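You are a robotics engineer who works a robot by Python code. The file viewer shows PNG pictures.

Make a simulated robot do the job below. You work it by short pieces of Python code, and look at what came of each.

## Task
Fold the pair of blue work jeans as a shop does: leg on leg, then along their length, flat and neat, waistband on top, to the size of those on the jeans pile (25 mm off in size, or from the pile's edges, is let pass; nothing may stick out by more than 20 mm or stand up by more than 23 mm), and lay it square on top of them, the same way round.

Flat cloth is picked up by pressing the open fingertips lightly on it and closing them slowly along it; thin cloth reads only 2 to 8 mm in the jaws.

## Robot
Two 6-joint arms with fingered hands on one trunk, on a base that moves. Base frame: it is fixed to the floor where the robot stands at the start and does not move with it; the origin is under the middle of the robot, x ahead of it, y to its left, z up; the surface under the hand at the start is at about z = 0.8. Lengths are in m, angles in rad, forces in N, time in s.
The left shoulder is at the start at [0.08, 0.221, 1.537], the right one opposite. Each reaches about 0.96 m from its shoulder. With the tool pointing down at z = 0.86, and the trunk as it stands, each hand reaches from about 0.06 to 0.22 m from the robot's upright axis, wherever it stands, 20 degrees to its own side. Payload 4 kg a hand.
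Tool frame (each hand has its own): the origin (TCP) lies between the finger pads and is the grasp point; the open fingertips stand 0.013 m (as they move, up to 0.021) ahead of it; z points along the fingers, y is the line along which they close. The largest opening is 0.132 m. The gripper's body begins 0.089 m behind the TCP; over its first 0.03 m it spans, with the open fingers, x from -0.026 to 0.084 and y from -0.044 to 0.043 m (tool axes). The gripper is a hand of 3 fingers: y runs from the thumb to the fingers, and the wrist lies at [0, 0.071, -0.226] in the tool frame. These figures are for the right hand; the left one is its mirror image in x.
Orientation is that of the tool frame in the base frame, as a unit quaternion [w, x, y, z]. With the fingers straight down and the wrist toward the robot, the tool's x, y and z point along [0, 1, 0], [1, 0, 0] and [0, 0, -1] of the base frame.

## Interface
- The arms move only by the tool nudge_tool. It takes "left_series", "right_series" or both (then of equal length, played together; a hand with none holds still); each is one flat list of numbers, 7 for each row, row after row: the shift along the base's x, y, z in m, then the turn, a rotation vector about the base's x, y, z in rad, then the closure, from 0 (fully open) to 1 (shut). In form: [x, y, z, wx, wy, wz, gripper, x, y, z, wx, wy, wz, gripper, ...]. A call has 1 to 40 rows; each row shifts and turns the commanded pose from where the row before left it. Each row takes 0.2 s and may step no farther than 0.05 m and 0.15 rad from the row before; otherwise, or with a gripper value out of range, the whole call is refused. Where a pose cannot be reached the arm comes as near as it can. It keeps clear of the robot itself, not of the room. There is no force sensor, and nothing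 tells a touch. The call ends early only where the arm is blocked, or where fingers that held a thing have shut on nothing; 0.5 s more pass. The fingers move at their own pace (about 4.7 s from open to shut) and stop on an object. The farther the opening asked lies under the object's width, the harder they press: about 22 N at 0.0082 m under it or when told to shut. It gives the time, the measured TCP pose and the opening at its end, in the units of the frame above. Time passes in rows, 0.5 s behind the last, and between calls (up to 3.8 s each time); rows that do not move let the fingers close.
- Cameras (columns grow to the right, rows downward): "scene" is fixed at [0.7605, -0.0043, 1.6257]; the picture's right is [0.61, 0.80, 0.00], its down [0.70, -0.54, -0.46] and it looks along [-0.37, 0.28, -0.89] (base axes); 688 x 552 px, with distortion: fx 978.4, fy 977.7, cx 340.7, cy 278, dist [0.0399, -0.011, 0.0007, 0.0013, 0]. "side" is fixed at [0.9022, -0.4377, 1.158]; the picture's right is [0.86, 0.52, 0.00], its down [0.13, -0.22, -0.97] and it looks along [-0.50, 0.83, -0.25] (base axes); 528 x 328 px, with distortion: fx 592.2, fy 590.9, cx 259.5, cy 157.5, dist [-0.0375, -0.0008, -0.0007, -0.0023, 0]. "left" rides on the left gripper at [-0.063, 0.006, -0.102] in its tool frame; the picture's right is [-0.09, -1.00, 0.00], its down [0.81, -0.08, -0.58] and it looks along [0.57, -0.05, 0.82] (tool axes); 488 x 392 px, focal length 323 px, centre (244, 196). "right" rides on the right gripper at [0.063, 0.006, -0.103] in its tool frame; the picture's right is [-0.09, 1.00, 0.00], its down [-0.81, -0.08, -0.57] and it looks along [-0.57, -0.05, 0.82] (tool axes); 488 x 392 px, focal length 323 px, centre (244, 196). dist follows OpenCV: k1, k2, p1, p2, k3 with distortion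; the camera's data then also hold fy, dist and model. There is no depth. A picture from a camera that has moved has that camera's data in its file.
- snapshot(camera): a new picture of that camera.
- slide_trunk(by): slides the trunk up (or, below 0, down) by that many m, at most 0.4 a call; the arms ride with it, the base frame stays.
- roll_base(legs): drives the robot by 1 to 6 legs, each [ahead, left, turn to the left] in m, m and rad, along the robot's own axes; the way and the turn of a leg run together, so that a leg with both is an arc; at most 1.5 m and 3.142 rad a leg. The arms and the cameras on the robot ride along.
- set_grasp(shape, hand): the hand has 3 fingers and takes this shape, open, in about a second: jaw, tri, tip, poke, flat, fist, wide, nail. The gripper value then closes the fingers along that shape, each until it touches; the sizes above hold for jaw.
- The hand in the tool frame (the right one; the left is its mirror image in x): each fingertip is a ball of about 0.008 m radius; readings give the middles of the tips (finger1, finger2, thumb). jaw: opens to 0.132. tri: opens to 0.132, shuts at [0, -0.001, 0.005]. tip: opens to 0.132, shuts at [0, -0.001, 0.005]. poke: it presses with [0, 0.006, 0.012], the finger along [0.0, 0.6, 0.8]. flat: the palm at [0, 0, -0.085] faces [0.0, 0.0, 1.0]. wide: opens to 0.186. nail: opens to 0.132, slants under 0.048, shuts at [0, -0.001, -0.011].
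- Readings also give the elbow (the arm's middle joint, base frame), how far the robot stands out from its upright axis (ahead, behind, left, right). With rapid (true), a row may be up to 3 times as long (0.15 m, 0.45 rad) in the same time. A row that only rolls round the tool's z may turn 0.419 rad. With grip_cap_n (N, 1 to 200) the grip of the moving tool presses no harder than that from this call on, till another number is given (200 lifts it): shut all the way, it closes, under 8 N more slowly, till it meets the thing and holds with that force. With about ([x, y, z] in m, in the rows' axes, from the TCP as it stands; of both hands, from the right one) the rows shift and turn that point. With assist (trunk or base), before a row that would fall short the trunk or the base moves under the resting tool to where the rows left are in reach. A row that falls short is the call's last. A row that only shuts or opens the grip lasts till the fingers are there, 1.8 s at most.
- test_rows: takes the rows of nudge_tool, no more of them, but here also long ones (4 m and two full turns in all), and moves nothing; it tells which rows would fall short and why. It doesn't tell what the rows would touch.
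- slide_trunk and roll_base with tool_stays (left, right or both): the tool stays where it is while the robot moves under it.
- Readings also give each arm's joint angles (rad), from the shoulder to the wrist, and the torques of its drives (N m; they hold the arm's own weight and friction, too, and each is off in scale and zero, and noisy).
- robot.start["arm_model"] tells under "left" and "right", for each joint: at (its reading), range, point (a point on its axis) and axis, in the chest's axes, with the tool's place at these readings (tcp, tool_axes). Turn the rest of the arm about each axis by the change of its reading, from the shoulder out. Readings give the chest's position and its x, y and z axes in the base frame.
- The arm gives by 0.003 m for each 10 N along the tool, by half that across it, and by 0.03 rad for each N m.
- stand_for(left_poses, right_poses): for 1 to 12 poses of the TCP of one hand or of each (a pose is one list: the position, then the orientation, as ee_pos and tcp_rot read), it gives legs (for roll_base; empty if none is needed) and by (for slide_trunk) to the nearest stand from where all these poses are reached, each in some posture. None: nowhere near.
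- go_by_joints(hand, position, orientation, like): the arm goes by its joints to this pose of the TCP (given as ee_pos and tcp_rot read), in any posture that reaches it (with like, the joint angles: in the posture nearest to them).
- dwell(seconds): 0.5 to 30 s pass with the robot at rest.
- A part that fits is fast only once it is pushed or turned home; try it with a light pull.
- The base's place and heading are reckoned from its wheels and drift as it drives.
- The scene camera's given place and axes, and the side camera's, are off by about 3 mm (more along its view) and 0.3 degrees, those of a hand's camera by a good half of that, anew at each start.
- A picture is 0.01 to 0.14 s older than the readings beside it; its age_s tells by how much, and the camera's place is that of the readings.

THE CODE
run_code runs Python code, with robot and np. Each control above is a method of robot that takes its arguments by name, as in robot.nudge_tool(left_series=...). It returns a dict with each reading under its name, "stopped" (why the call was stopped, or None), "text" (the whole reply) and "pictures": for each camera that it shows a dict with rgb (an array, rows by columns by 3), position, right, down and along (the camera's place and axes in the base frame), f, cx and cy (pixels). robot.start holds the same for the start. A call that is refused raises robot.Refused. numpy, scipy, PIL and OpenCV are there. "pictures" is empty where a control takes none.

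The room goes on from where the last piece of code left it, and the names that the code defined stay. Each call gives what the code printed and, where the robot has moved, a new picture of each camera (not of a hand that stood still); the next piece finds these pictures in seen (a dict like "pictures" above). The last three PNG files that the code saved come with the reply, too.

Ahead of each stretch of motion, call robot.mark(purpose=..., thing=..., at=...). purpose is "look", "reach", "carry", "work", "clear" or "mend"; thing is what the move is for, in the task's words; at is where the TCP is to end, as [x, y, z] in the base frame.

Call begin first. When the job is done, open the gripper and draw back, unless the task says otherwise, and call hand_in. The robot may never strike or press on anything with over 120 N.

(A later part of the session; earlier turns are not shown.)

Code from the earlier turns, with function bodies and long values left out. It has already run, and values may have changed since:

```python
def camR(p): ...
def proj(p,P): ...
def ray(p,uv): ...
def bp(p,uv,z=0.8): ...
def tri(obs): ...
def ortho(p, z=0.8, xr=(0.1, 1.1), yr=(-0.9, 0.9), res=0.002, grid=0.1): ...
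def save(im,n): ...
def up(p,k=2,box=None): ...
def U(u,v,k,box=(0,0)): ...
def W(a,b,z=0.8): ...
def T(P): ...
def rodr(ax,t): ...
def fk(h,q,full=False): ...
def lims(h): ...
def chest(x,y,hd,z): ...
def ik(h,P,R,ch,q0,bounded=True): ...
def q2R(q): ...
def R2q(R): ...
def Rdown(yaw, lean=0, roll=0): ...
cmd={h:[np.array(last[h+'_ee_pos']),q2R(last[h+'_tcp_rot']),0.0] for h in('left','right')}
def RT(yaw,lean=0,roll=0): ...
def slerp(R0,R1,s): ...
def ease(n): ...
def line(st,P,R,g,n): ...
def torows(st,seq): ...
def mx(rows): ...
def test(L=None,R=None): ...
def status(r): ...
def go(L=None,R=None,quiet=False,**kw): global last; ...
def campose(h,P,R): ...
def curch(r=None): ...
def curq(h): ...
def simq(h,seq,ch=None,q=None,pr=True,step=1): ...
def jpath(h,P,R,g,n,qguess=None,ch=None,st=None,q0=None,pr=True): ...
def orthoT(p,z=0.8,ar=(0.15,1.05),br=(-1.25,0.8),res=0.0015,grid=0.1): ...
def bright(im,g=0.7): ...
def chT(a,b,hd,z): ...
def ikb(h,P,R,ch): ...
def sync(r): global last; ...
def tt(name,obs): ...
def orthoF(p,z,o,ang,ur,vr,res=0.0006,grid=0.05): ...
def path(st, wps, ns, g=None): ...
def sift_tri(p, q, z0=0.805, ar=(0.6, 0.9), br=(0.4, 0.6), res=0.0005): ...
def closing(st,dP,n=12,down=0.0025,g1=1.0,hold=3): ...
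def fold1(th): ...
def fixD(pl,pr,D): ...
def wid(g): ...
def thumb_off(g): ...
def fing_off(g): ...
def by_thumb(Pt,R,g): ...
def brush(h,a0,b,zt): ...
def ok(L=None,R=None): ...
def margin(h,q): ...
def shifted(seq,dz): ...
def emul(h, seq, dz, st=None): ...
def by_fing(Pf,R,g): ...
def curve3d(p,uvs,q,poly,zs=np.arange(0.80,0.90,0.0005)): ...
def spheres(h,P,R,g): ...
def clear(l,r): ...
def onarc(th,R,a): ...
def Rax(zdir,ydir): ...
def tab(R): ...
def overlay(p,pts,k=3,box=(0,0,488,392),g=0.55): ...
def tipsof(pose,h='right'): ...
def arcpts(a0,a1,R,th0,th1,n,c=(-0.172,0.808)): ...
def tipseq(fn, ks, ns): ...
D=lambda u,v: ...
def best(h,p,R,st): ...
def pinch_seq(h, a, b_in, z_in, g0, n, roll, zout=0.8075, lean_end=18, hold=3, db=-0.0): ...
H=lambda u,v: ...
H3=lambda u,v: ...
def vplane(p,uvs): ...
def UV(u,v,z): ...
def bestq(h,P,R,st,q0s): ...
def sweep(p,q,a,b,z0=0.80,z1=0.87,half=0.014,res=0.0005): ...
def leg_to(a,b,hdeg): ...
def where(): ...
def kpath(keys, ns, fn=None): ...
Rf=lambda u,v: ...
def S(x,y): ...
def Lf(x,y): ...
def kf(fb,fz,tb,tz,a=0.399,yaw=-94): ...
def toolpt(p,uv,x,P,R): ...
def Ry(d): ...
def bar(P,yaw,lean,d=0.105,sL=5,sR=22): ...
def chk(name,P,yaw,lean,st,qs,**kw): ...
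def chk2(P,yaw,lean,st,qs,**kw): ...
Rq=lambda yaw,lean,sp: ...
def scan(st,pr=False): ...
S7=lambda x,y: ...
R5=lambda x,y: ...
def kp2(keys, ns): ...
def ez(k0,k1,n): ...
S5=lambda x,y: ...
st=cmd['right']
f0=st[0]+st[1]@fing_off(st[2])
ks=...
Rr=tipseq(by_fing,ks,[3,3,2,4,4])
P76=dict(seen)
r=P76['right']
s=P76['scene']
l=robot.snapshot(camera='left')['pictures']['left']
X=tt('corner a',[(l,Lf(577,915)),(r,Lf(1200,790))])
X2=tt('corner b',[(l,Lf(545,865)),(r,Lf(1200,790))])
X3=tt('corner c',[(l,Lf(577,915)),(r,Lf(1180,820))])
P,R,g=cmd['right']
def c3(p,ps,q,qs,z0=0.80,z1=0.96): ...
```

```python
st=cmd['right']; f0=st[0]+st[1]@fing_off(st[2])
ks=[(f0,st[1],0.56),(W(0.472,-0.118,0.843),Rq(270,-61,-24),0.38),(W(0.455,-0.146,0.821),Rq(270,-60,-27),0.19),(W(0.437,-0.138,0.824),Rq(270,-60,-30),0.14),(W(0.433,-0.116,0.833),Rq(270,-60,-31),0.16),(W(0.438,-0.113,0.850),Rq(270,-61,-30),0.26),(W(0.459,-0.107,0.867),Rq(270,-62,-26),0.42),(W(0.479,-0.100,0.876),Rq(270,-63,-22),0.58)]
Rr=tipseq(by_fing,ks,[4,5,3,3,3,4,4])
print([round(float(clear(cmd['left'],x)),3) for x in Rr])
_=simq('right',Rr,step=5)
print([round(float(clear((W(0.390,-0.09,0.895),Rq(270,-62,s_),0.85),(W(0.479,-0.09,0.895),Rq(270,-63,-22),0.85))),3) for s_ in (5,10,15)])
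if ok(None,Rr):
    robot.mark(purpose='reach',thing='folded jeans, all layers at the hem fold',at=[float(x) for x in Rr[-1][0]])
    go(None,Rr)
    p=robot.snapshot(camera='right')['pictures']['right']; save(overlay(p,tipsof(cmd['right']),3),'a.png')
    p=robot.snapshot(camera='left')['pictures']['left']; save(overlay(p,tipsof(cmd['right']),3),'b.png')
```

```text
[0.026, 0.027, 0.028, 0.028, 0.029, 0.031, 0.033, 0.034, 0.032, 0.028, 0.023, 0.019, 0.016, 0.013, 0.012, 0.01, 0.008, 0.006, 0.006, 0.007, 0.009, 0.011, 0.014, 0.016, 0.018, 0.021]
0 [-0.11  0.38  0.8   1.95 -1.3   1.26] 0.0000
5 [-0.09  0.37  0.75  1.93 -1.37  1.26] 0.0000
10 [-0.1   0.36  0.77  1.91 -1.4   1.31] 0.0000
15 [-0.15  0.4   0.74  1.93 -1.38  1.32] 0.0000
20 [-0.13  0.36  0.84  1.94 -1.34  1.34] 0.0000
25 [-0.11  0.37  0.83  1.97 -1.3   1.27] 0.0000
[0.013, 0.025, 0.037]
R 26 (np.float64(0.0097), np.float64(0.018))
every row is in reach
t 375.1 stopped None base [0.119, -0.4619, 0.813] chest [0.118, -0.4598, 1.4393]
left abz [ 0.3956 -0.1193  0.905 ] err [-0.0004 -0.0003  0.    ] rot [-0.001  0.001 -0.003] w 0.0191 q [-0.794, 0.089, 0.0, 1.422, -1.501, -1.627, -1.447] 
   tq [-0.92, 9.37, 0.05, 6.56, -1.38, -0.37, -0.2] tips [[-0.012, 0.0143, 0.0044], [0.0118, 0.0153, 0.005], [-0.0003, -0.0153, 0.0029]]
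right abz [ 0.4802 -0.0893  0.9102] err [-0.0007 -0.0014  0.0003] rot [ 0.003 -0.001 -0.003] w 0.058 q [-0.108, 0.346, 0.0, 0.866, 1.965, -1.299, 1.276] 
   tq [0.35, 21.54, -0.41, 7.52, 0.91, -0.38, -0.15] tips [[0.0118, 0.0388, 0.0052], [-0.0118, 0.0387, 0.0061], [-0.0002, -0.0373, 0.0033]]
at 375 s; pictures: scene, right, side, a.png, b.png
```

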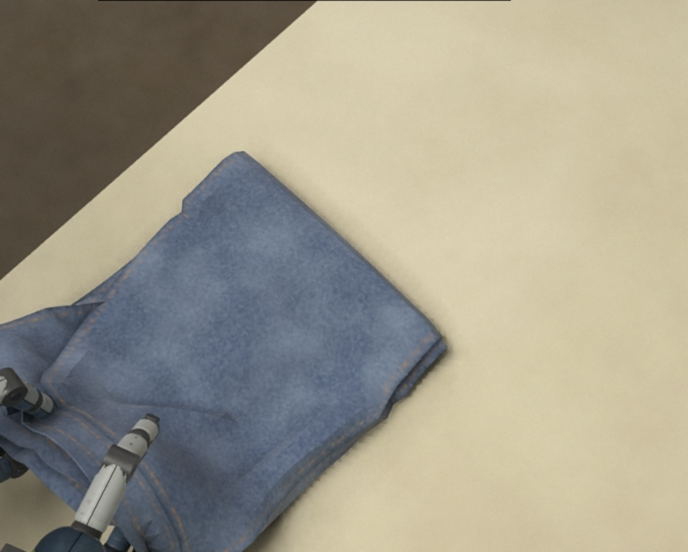

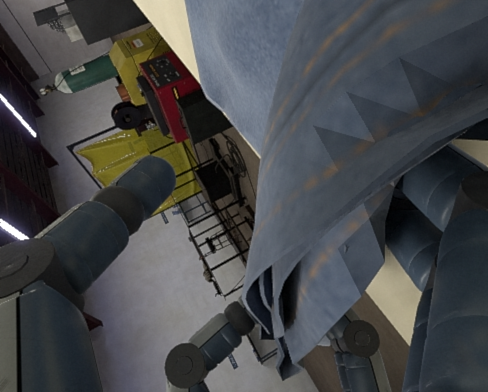

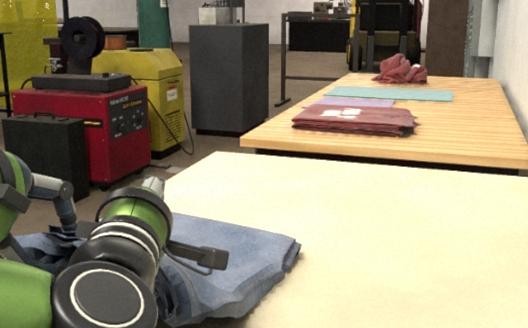

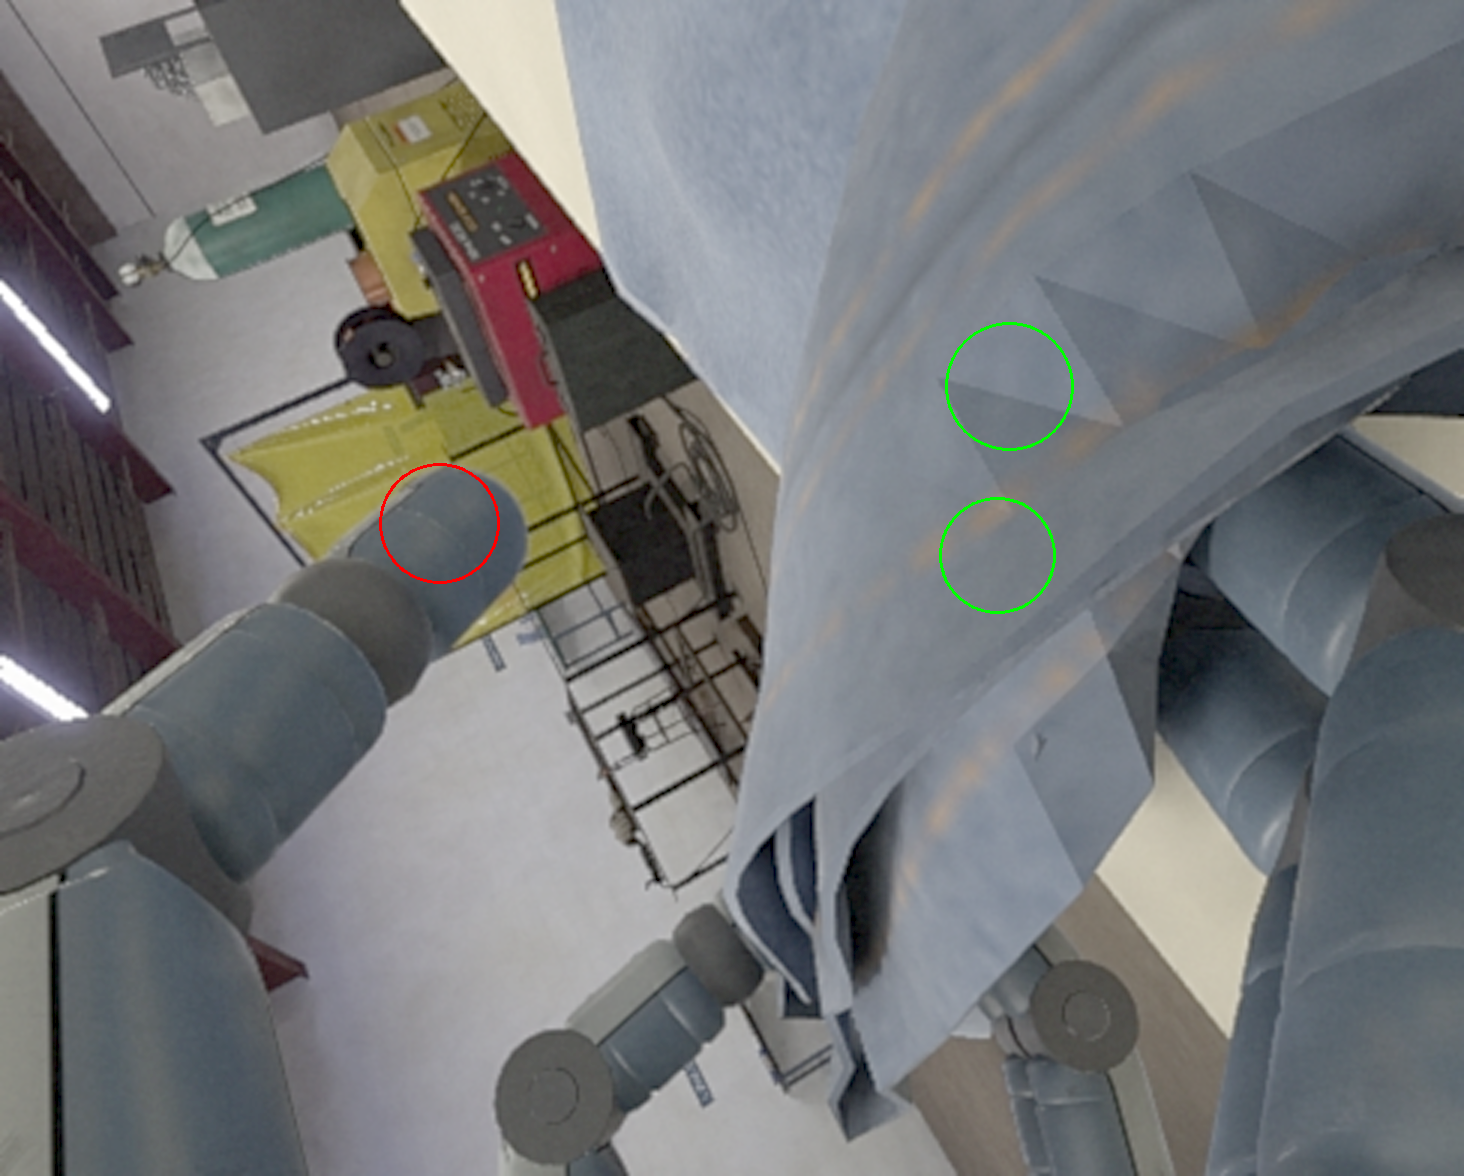

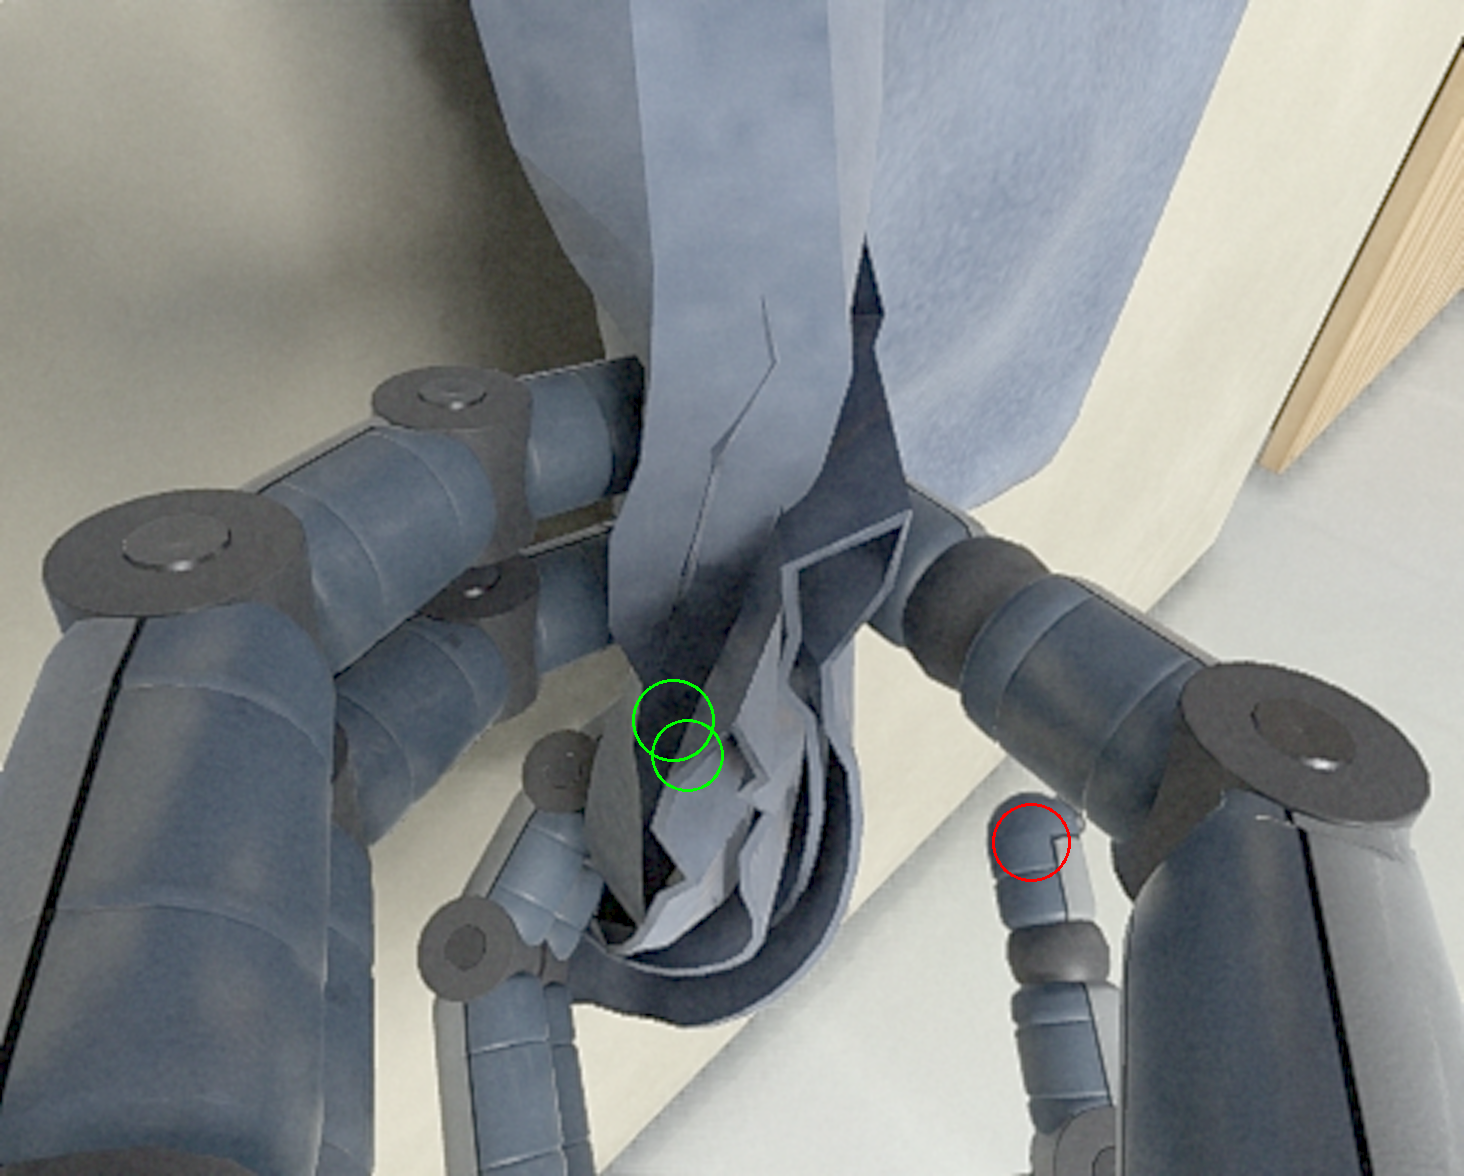

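```python
P77=dict(seen); P77['left']=robot.snapshot(camera='left')['pictures']['left']
st=cmd['right']; f0=st[0]+st[1]@fing_off(st[2])
Rr=tipseq(by_fing,[(f0,st[1],0.58),(W(0.481,-0.126,0.882),Rq(270,-67,-21),0.68)],[5])
L=line(cmd['left'],W(0.396,-0.135,0.906),Rq(-94,-50,5),1.0,5)
print([round(float(clear(l_,x)),3) for l_,x in zip(L,Rr)])
if ok(L,Rr):
    robot.mark(purpose='reach',thing='folded jeans, all layers at the hem fold',at=[float(x) for x in Rr[-1][0]])
    go(L,Rr)
    p=robot.snapshot(camera='right')['pictures']['right']; save(overlay(p,tipsof(cmd['right']),3),'a.png')
    p=robot.snapshot(camera='left')['pictures']['left']; save(overlay(p,tipsof(cmd['right']),3),'b.png')
    p=robot.snapshot(camera='scene')['pictures']['scene']
    save(bright(orthoT(p,z=0.825,ar=(0.22,0.65),br=(-0.25,0.25),res=0.0005,grid=0.05),0.8),'c.png')
```

```text
[0.021, 0.021, 0.021, 0.022, 0.022]
L 5 (np.float64(0.0041), np.float64(0.018))
R 5 (np.float64(0.0063), np.float64(0.014))
every row is in reach
t 376.9 stopped None base [0.119, -0.4619, 0.813] chest [0.1182, -0.4599, 1.4393]
left abz [ 0.3959 -0.135   0.906 ] err [-0.0001 -0.      0.    ] rot [ 0.     0.003 -0.001] w 0.0191 q [-0.848, 0.112, 0.0, 1.354, -1.562, -1.684, -1.41] 
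   tq [-1.04, 10.48, -0.03, 6.8, -1.4, -0.37, -0.23] tips [[-0.012, 0.0143, 0.0044], [0.0124, 0.0133, 0.0035], [-0.0003, -0.0153, 0.0029]]
right abz [ 0.482  -0.12    0.9113] err [-0.0008 -0.0011  0.0007] rot [-0.001 -0.001 -0.003] w 0.0425 q [-0.054, 0.288, 0.0, 0.908, 2.004, -1.374, 1.241] 
   tq [0.9, 19.93, -0.95, 7.26, 0.73, -0.66, -0.02] tips [[0.0122, 0.0296, 0.0053], [-0.012, 0.0318, 0.0048], [0.0002, -0.0265, 0.0037]]
at 378 s; pictures: scene, right, left, side, a.png, b.png, c.png
```

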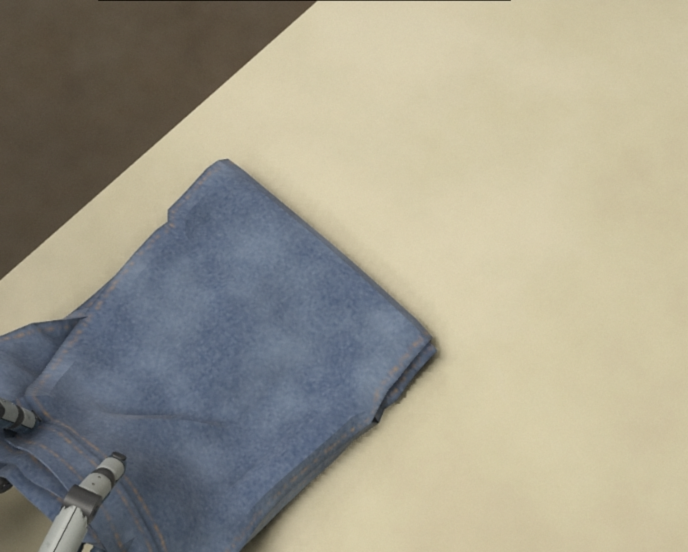

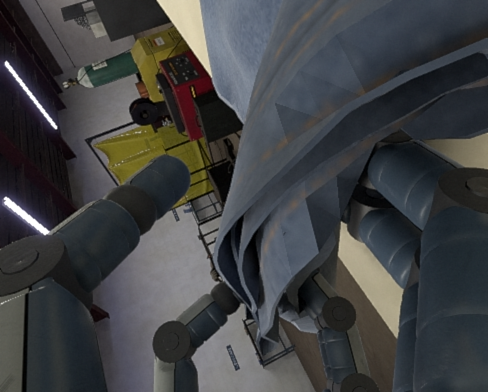

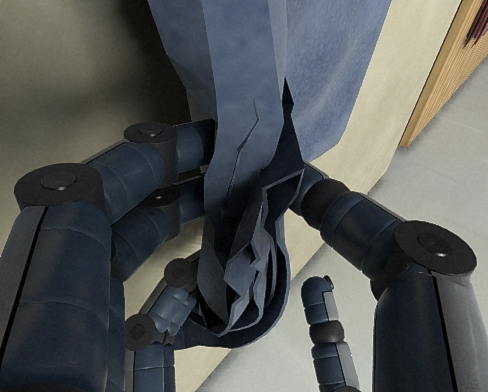

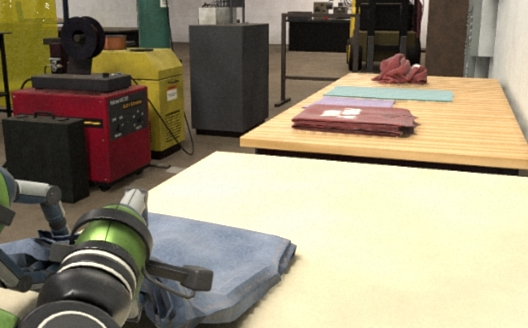

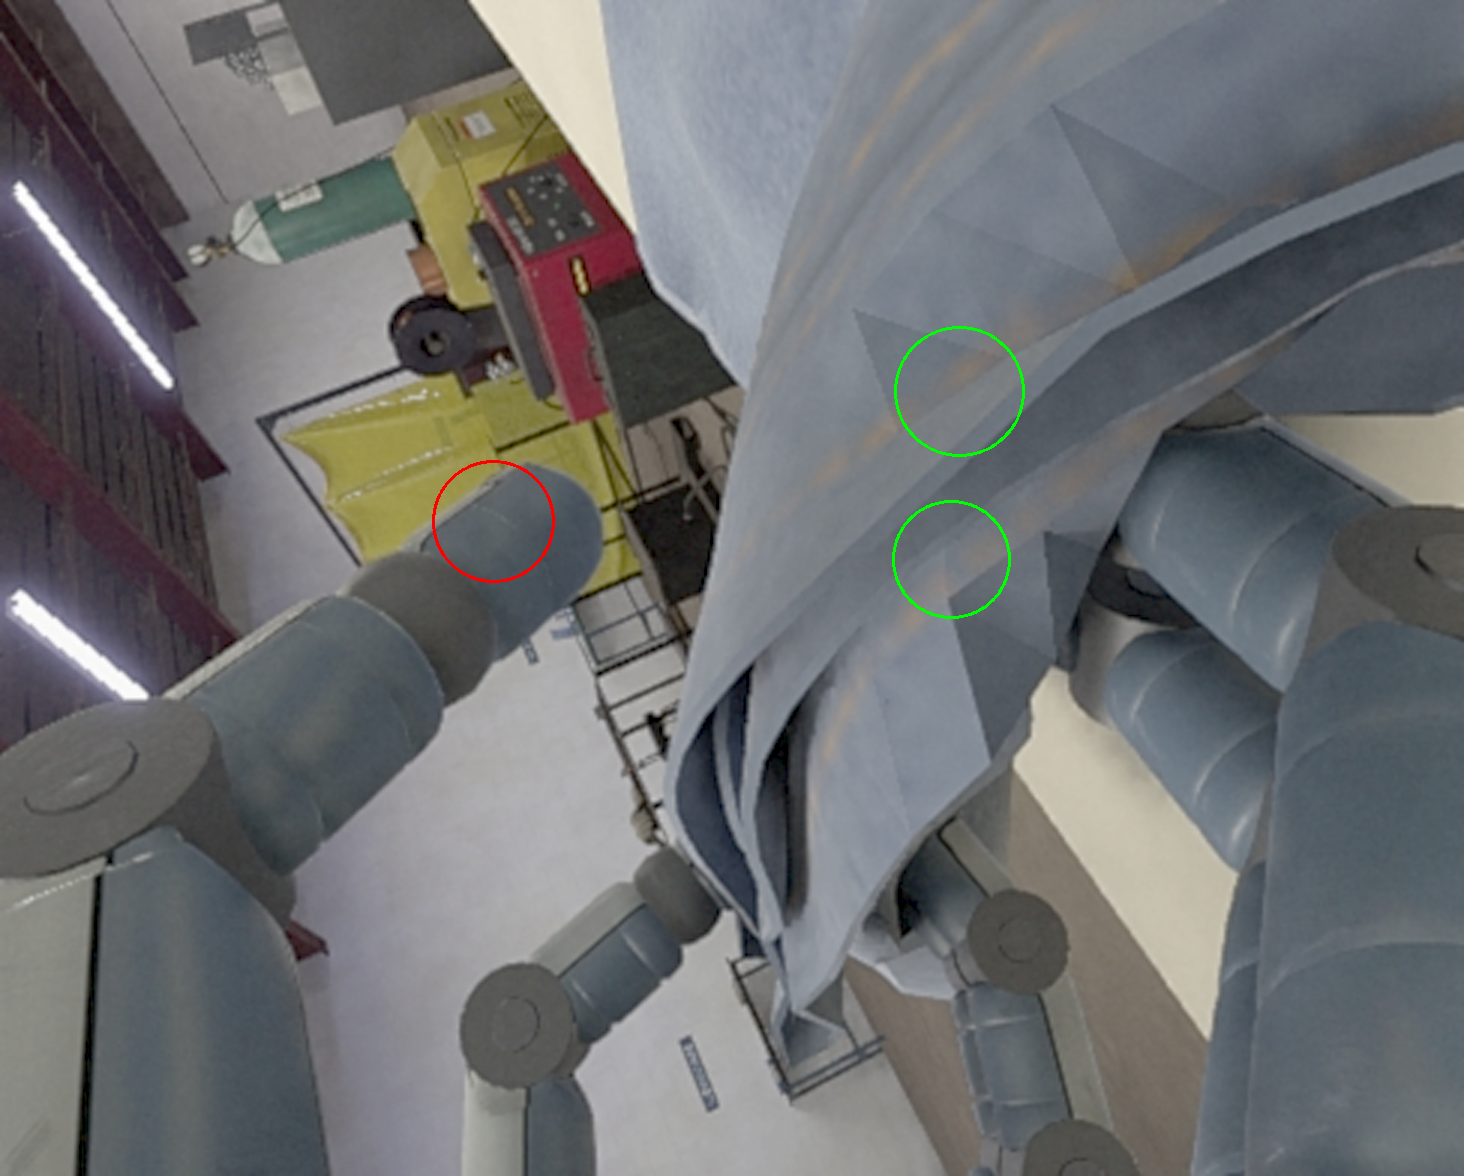

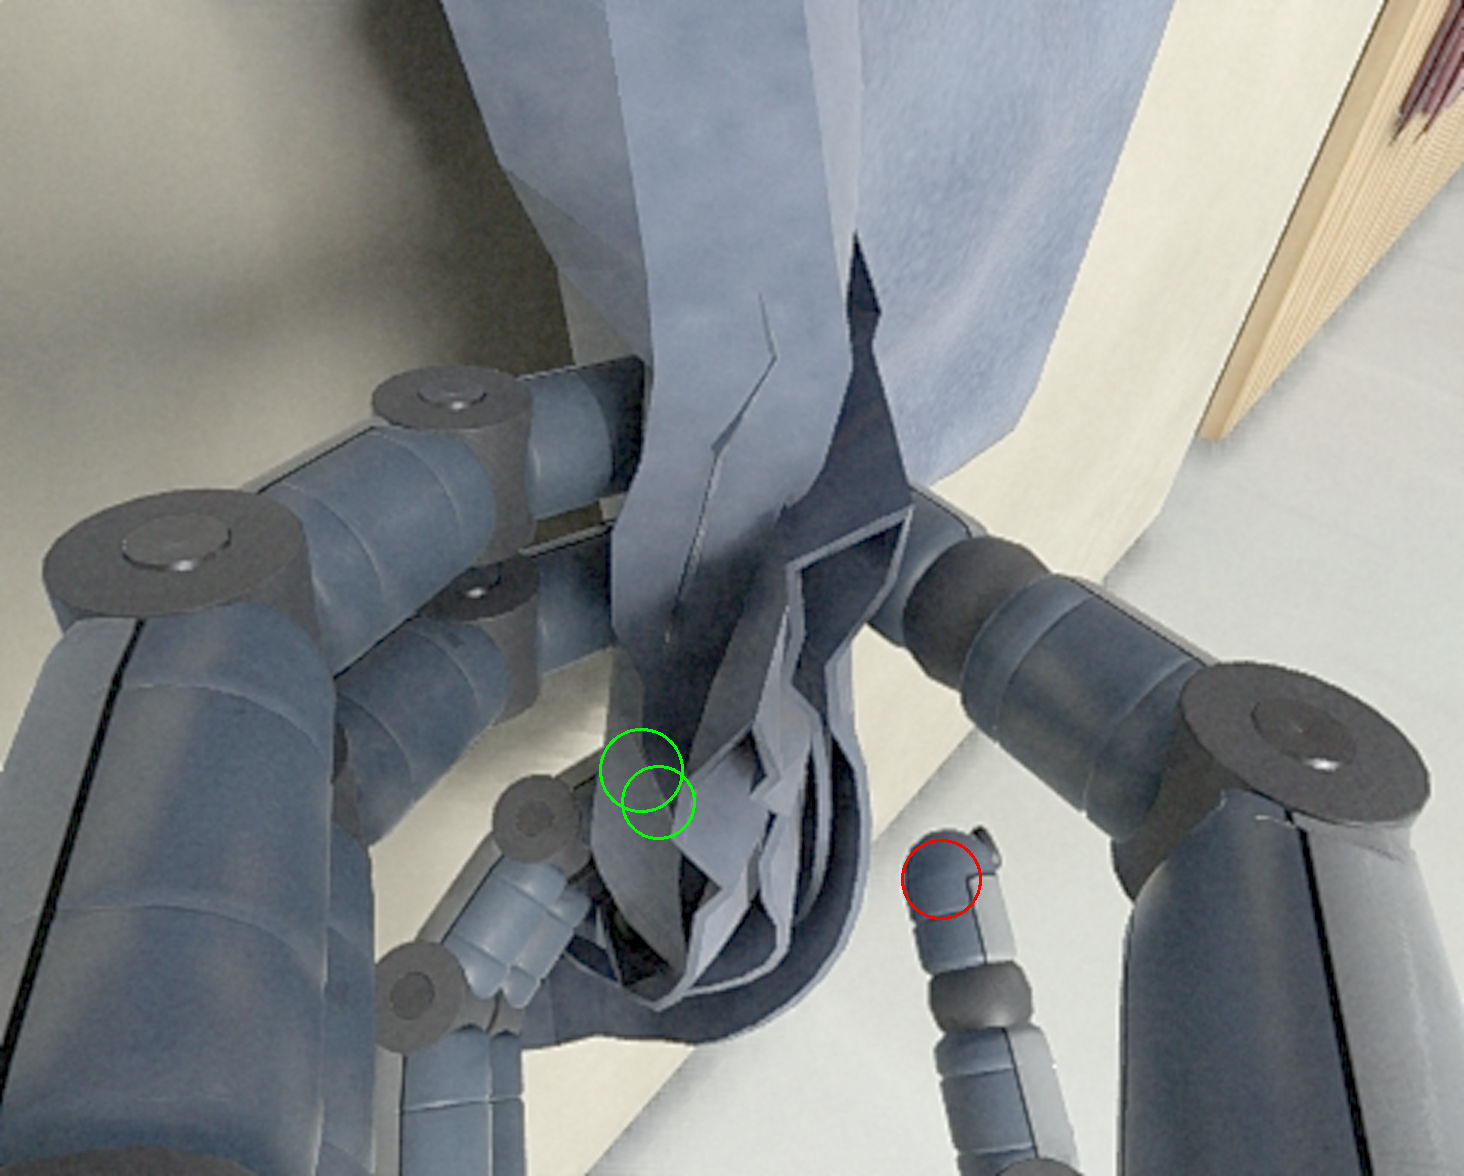

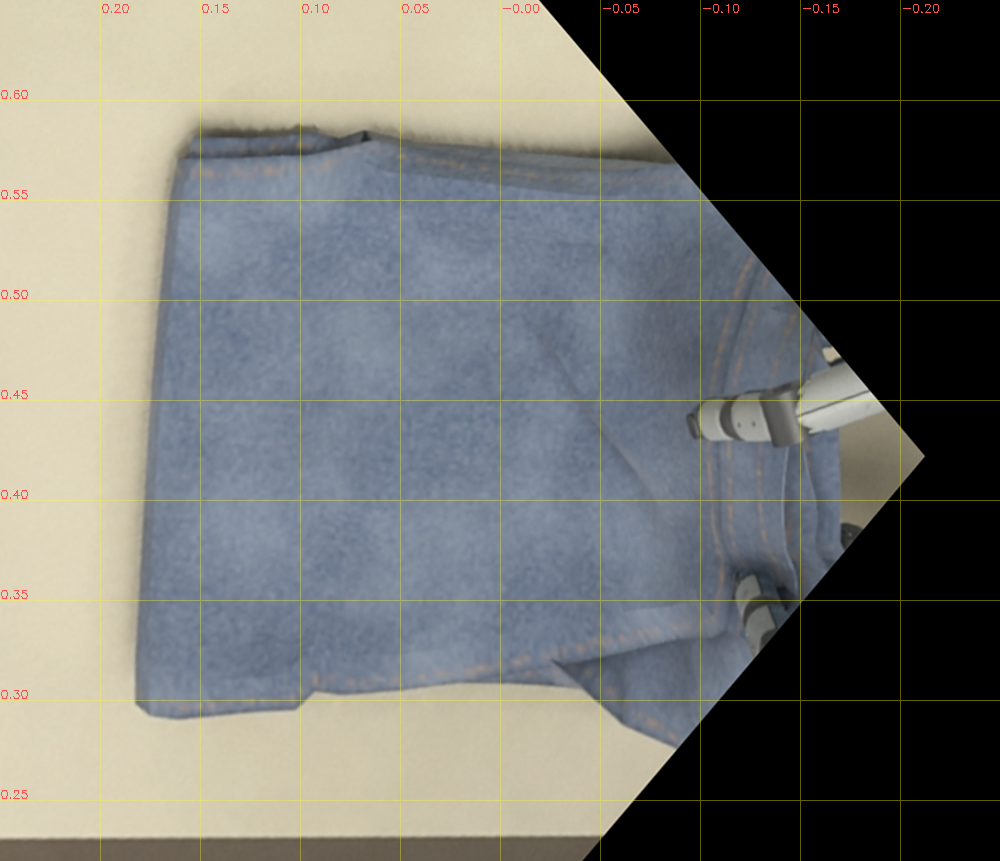

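```python
P78=dict(seen)
st=cmd['right']; f0=st[0]+st[1]@fing_off(st[2])
Rr=tipseq(by_fing,[(f0,st[1],0.68),(W(0.481,-0.126,0.884),st[1],0.84)],[4]); Rr+=[(Rr[-1][0],Rr[-1][1],1.0)]*2
robot.mark(purpose='reach',thing='folded jeans, all layers at the hem fold',at=[float(x) for x in Rr[-1][0]])
go(None,Rr,grip_cap_n=15)
p=robot.snapshot(camera='right')['pictures']['right']; save(bright(up(p,3),0.55),'a.png')
p=robot.snapshot(camera='left')['pictures']['left']; save(bright(up(p,3),0.55),'b.png')
```

```text
t 379.5 stopped None base [0.119, -0.4619, 0.813] chest [0.1181, -0.4599, 1.4393]
left abz [ 0.3962 -0.1353  0.9063] err [ 0.0002 -0.0003  0.0003] rot [-0.     0.001 -0.002] w 0.0194 q [-0.848, 0.112, 0.0, 1.354, -1.562, -1.684, -1.41] 
   tq [-0.4, 9.67, -0.13, 6.14, -1.31, -0.45, -0.22] tips [[-0.012, 0.0143, 0.0044], [0.0124, 0.0133, 0.0035], [-0.0003, -0.0153, 0.0029]]
right abz [ 0.4817 -0.124   0.9032] err [-0.001  -0.0009  0.0003] rot [-0.001 -0.001 -0.   ] w 0.0198 q [-0.047, 0.295, 0.0, 0.871, 2.005, -1.393, 1.216] 
   tq [0.64, 21.96, -1.6, 6.51, 1.11, -0.61, -0.14] tips [[0.0116, 0.0134, 0.0037], [-0.0125, 0.0175, 0.0051], [0.001, -0.0127, 0.0015]]
at 380 s; pictures: scene, right, side, a.png, b.png
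```

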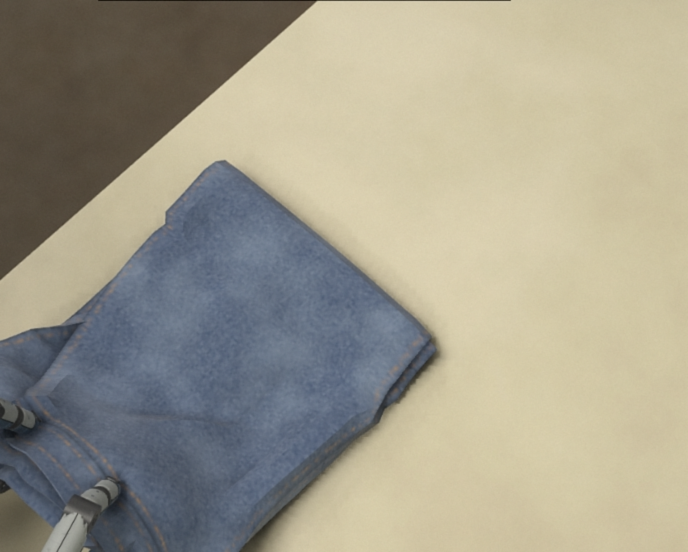

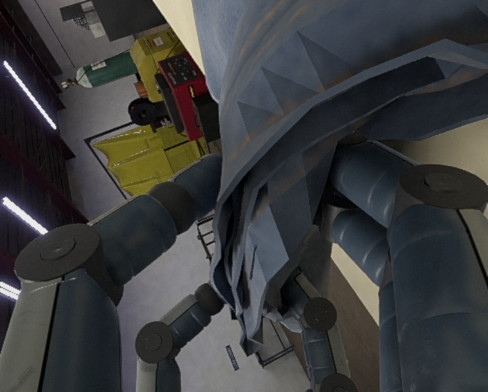

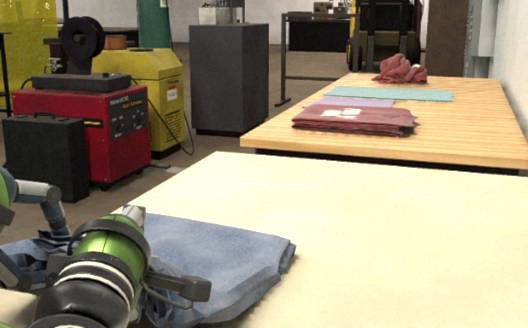

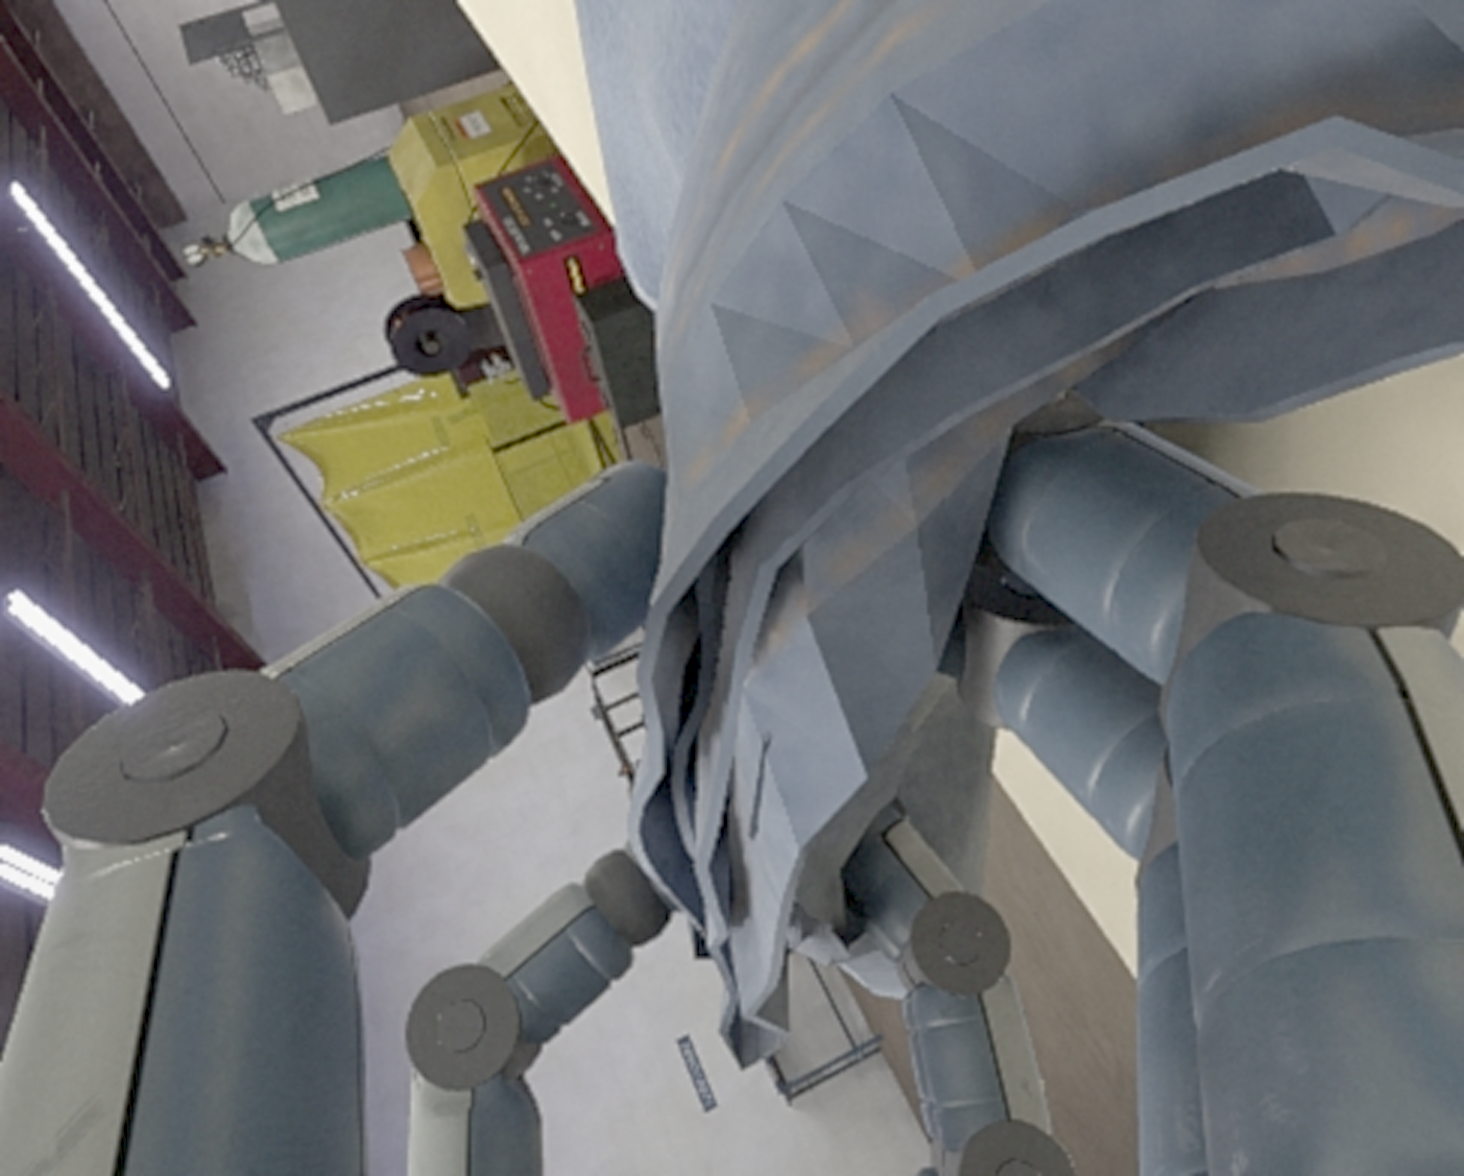

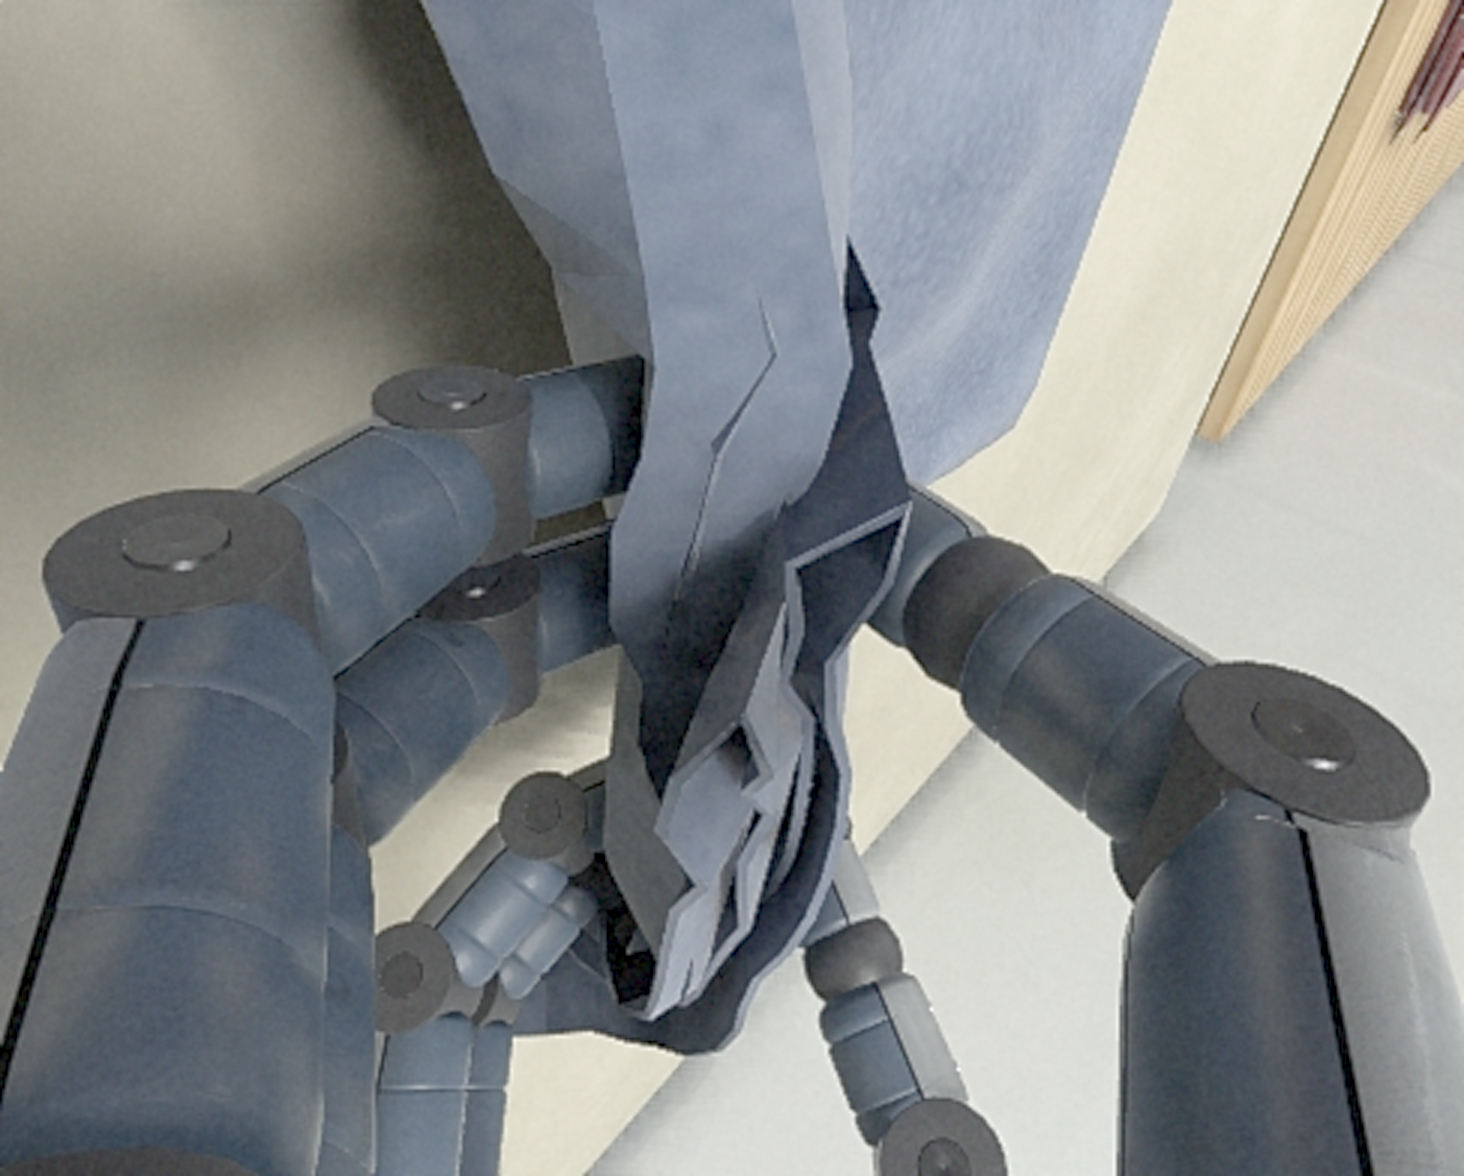

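```python
P79=dict(seen)
st=cmd['left']; f0=st[0]+st[1]@fing_off(0.86)
ks=[(f0,st[1],0.86),(W(0.398,-0.150,0.872),Rq(-93,-52,8),0.64),(W(0.406,-0.175,0.835),Rq(-91,-54,12),0.42),(W(0.418,-0.178,0.817),Rq(-90,-55,16),0.22)]
L=tipseq(by_fing,ks,[5,5,5])
Rr=line(cmd['right'],W(0.483,-0.118,0.918),Rq(270,-65,-21),1.0,15)
print([round(float(clear(l_,x)),3) for l_,x in zip(L,Rr)]); _=simq('left',L,step=4)
if ok(L,Rr):
    robot.mark(purpose='reach',thing='folded jeans, all layers at the hem fold',at=[float(x) for x in L[-1][0]])
    go(L,Rr)
    p=robot.snapshot(camera='right')['pictures']['right']; save(overlay(p,tipsof(cmd['left']),3),'a.png')
    p=robot.snapshot(camera='left')['pictures']['left']; save(overlay(p,tipsof(cmd['left']),3),'b.png')
```

```text
[0.027, 0.026, 0.025, 0.024, 0.023, 0.021, 0.02, 0.02, 0.021, 0.022, 0.022, 0.023, 0.024, 0.024, 0.024]
0 [-0.84  0.11  1.35 -1.57 -1.67 -1.4 ] 0.0000
4 [-0.85  0.11  1.32 -1.6  -1.67 -1.34] 0.0000
8 [-0.89  0.15  1.18 -1.61 -1.7  -1.22] 0.0000
12 [-0.88  0.17  1.11 -1.63 -1.68 -1.14] 0.0000
14 [-0.88  0.17  1.1  -1.65 -1.67 -1.11] 0.0000
L 15 (np.float64(0.0082), np.float64(0.012))
R 15 (np.float64(0.0014), np.float64(0.003))
every row is in reach
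t 382.9 stopped None base [0.119, -0.4619, 0.813] chest [0.1181, -0.46, 1.4393]
left abz [ 0.4164 -0.1482  0.8682] err [-0.0002 -0.0003 -0.0002] rot [-0.002  0.001  0.002] w 0.1037 q [-0.888, 0.166, 0.0, 1.098, -1.646, -1.677, -1.11] 
   tq [-0.58, 10.08, 0.02, 5.91, -1.16, -0.34, -0.17] tips [[-0.0113, 0.0587, 0.0054], [0.0118, 0.0588, 0.0054], [0.0005, -0.0589, 0.0028]]
right abz [ 0.4815 -0.1191  0.9184] err [-0.0015 -0.0011  0.0004] rot [ 0.004 -0.002 -0.   ] w 0.0194 q [-0.058, 0.267, 0.0, 0.984, 1.967, -1.335, 1.302] 
   tq [0.88, 22.8, -0.43, 8.13, 1.21, -0.8, -0.08] tips [[0.0116, 0.0134, 0.0037], [-0.0125, 0.0175, 0.0051], [0.001, -0.0127, 0.0015]]
at 383 s; pictures: scene, right, left, side, a.png, b.png
```

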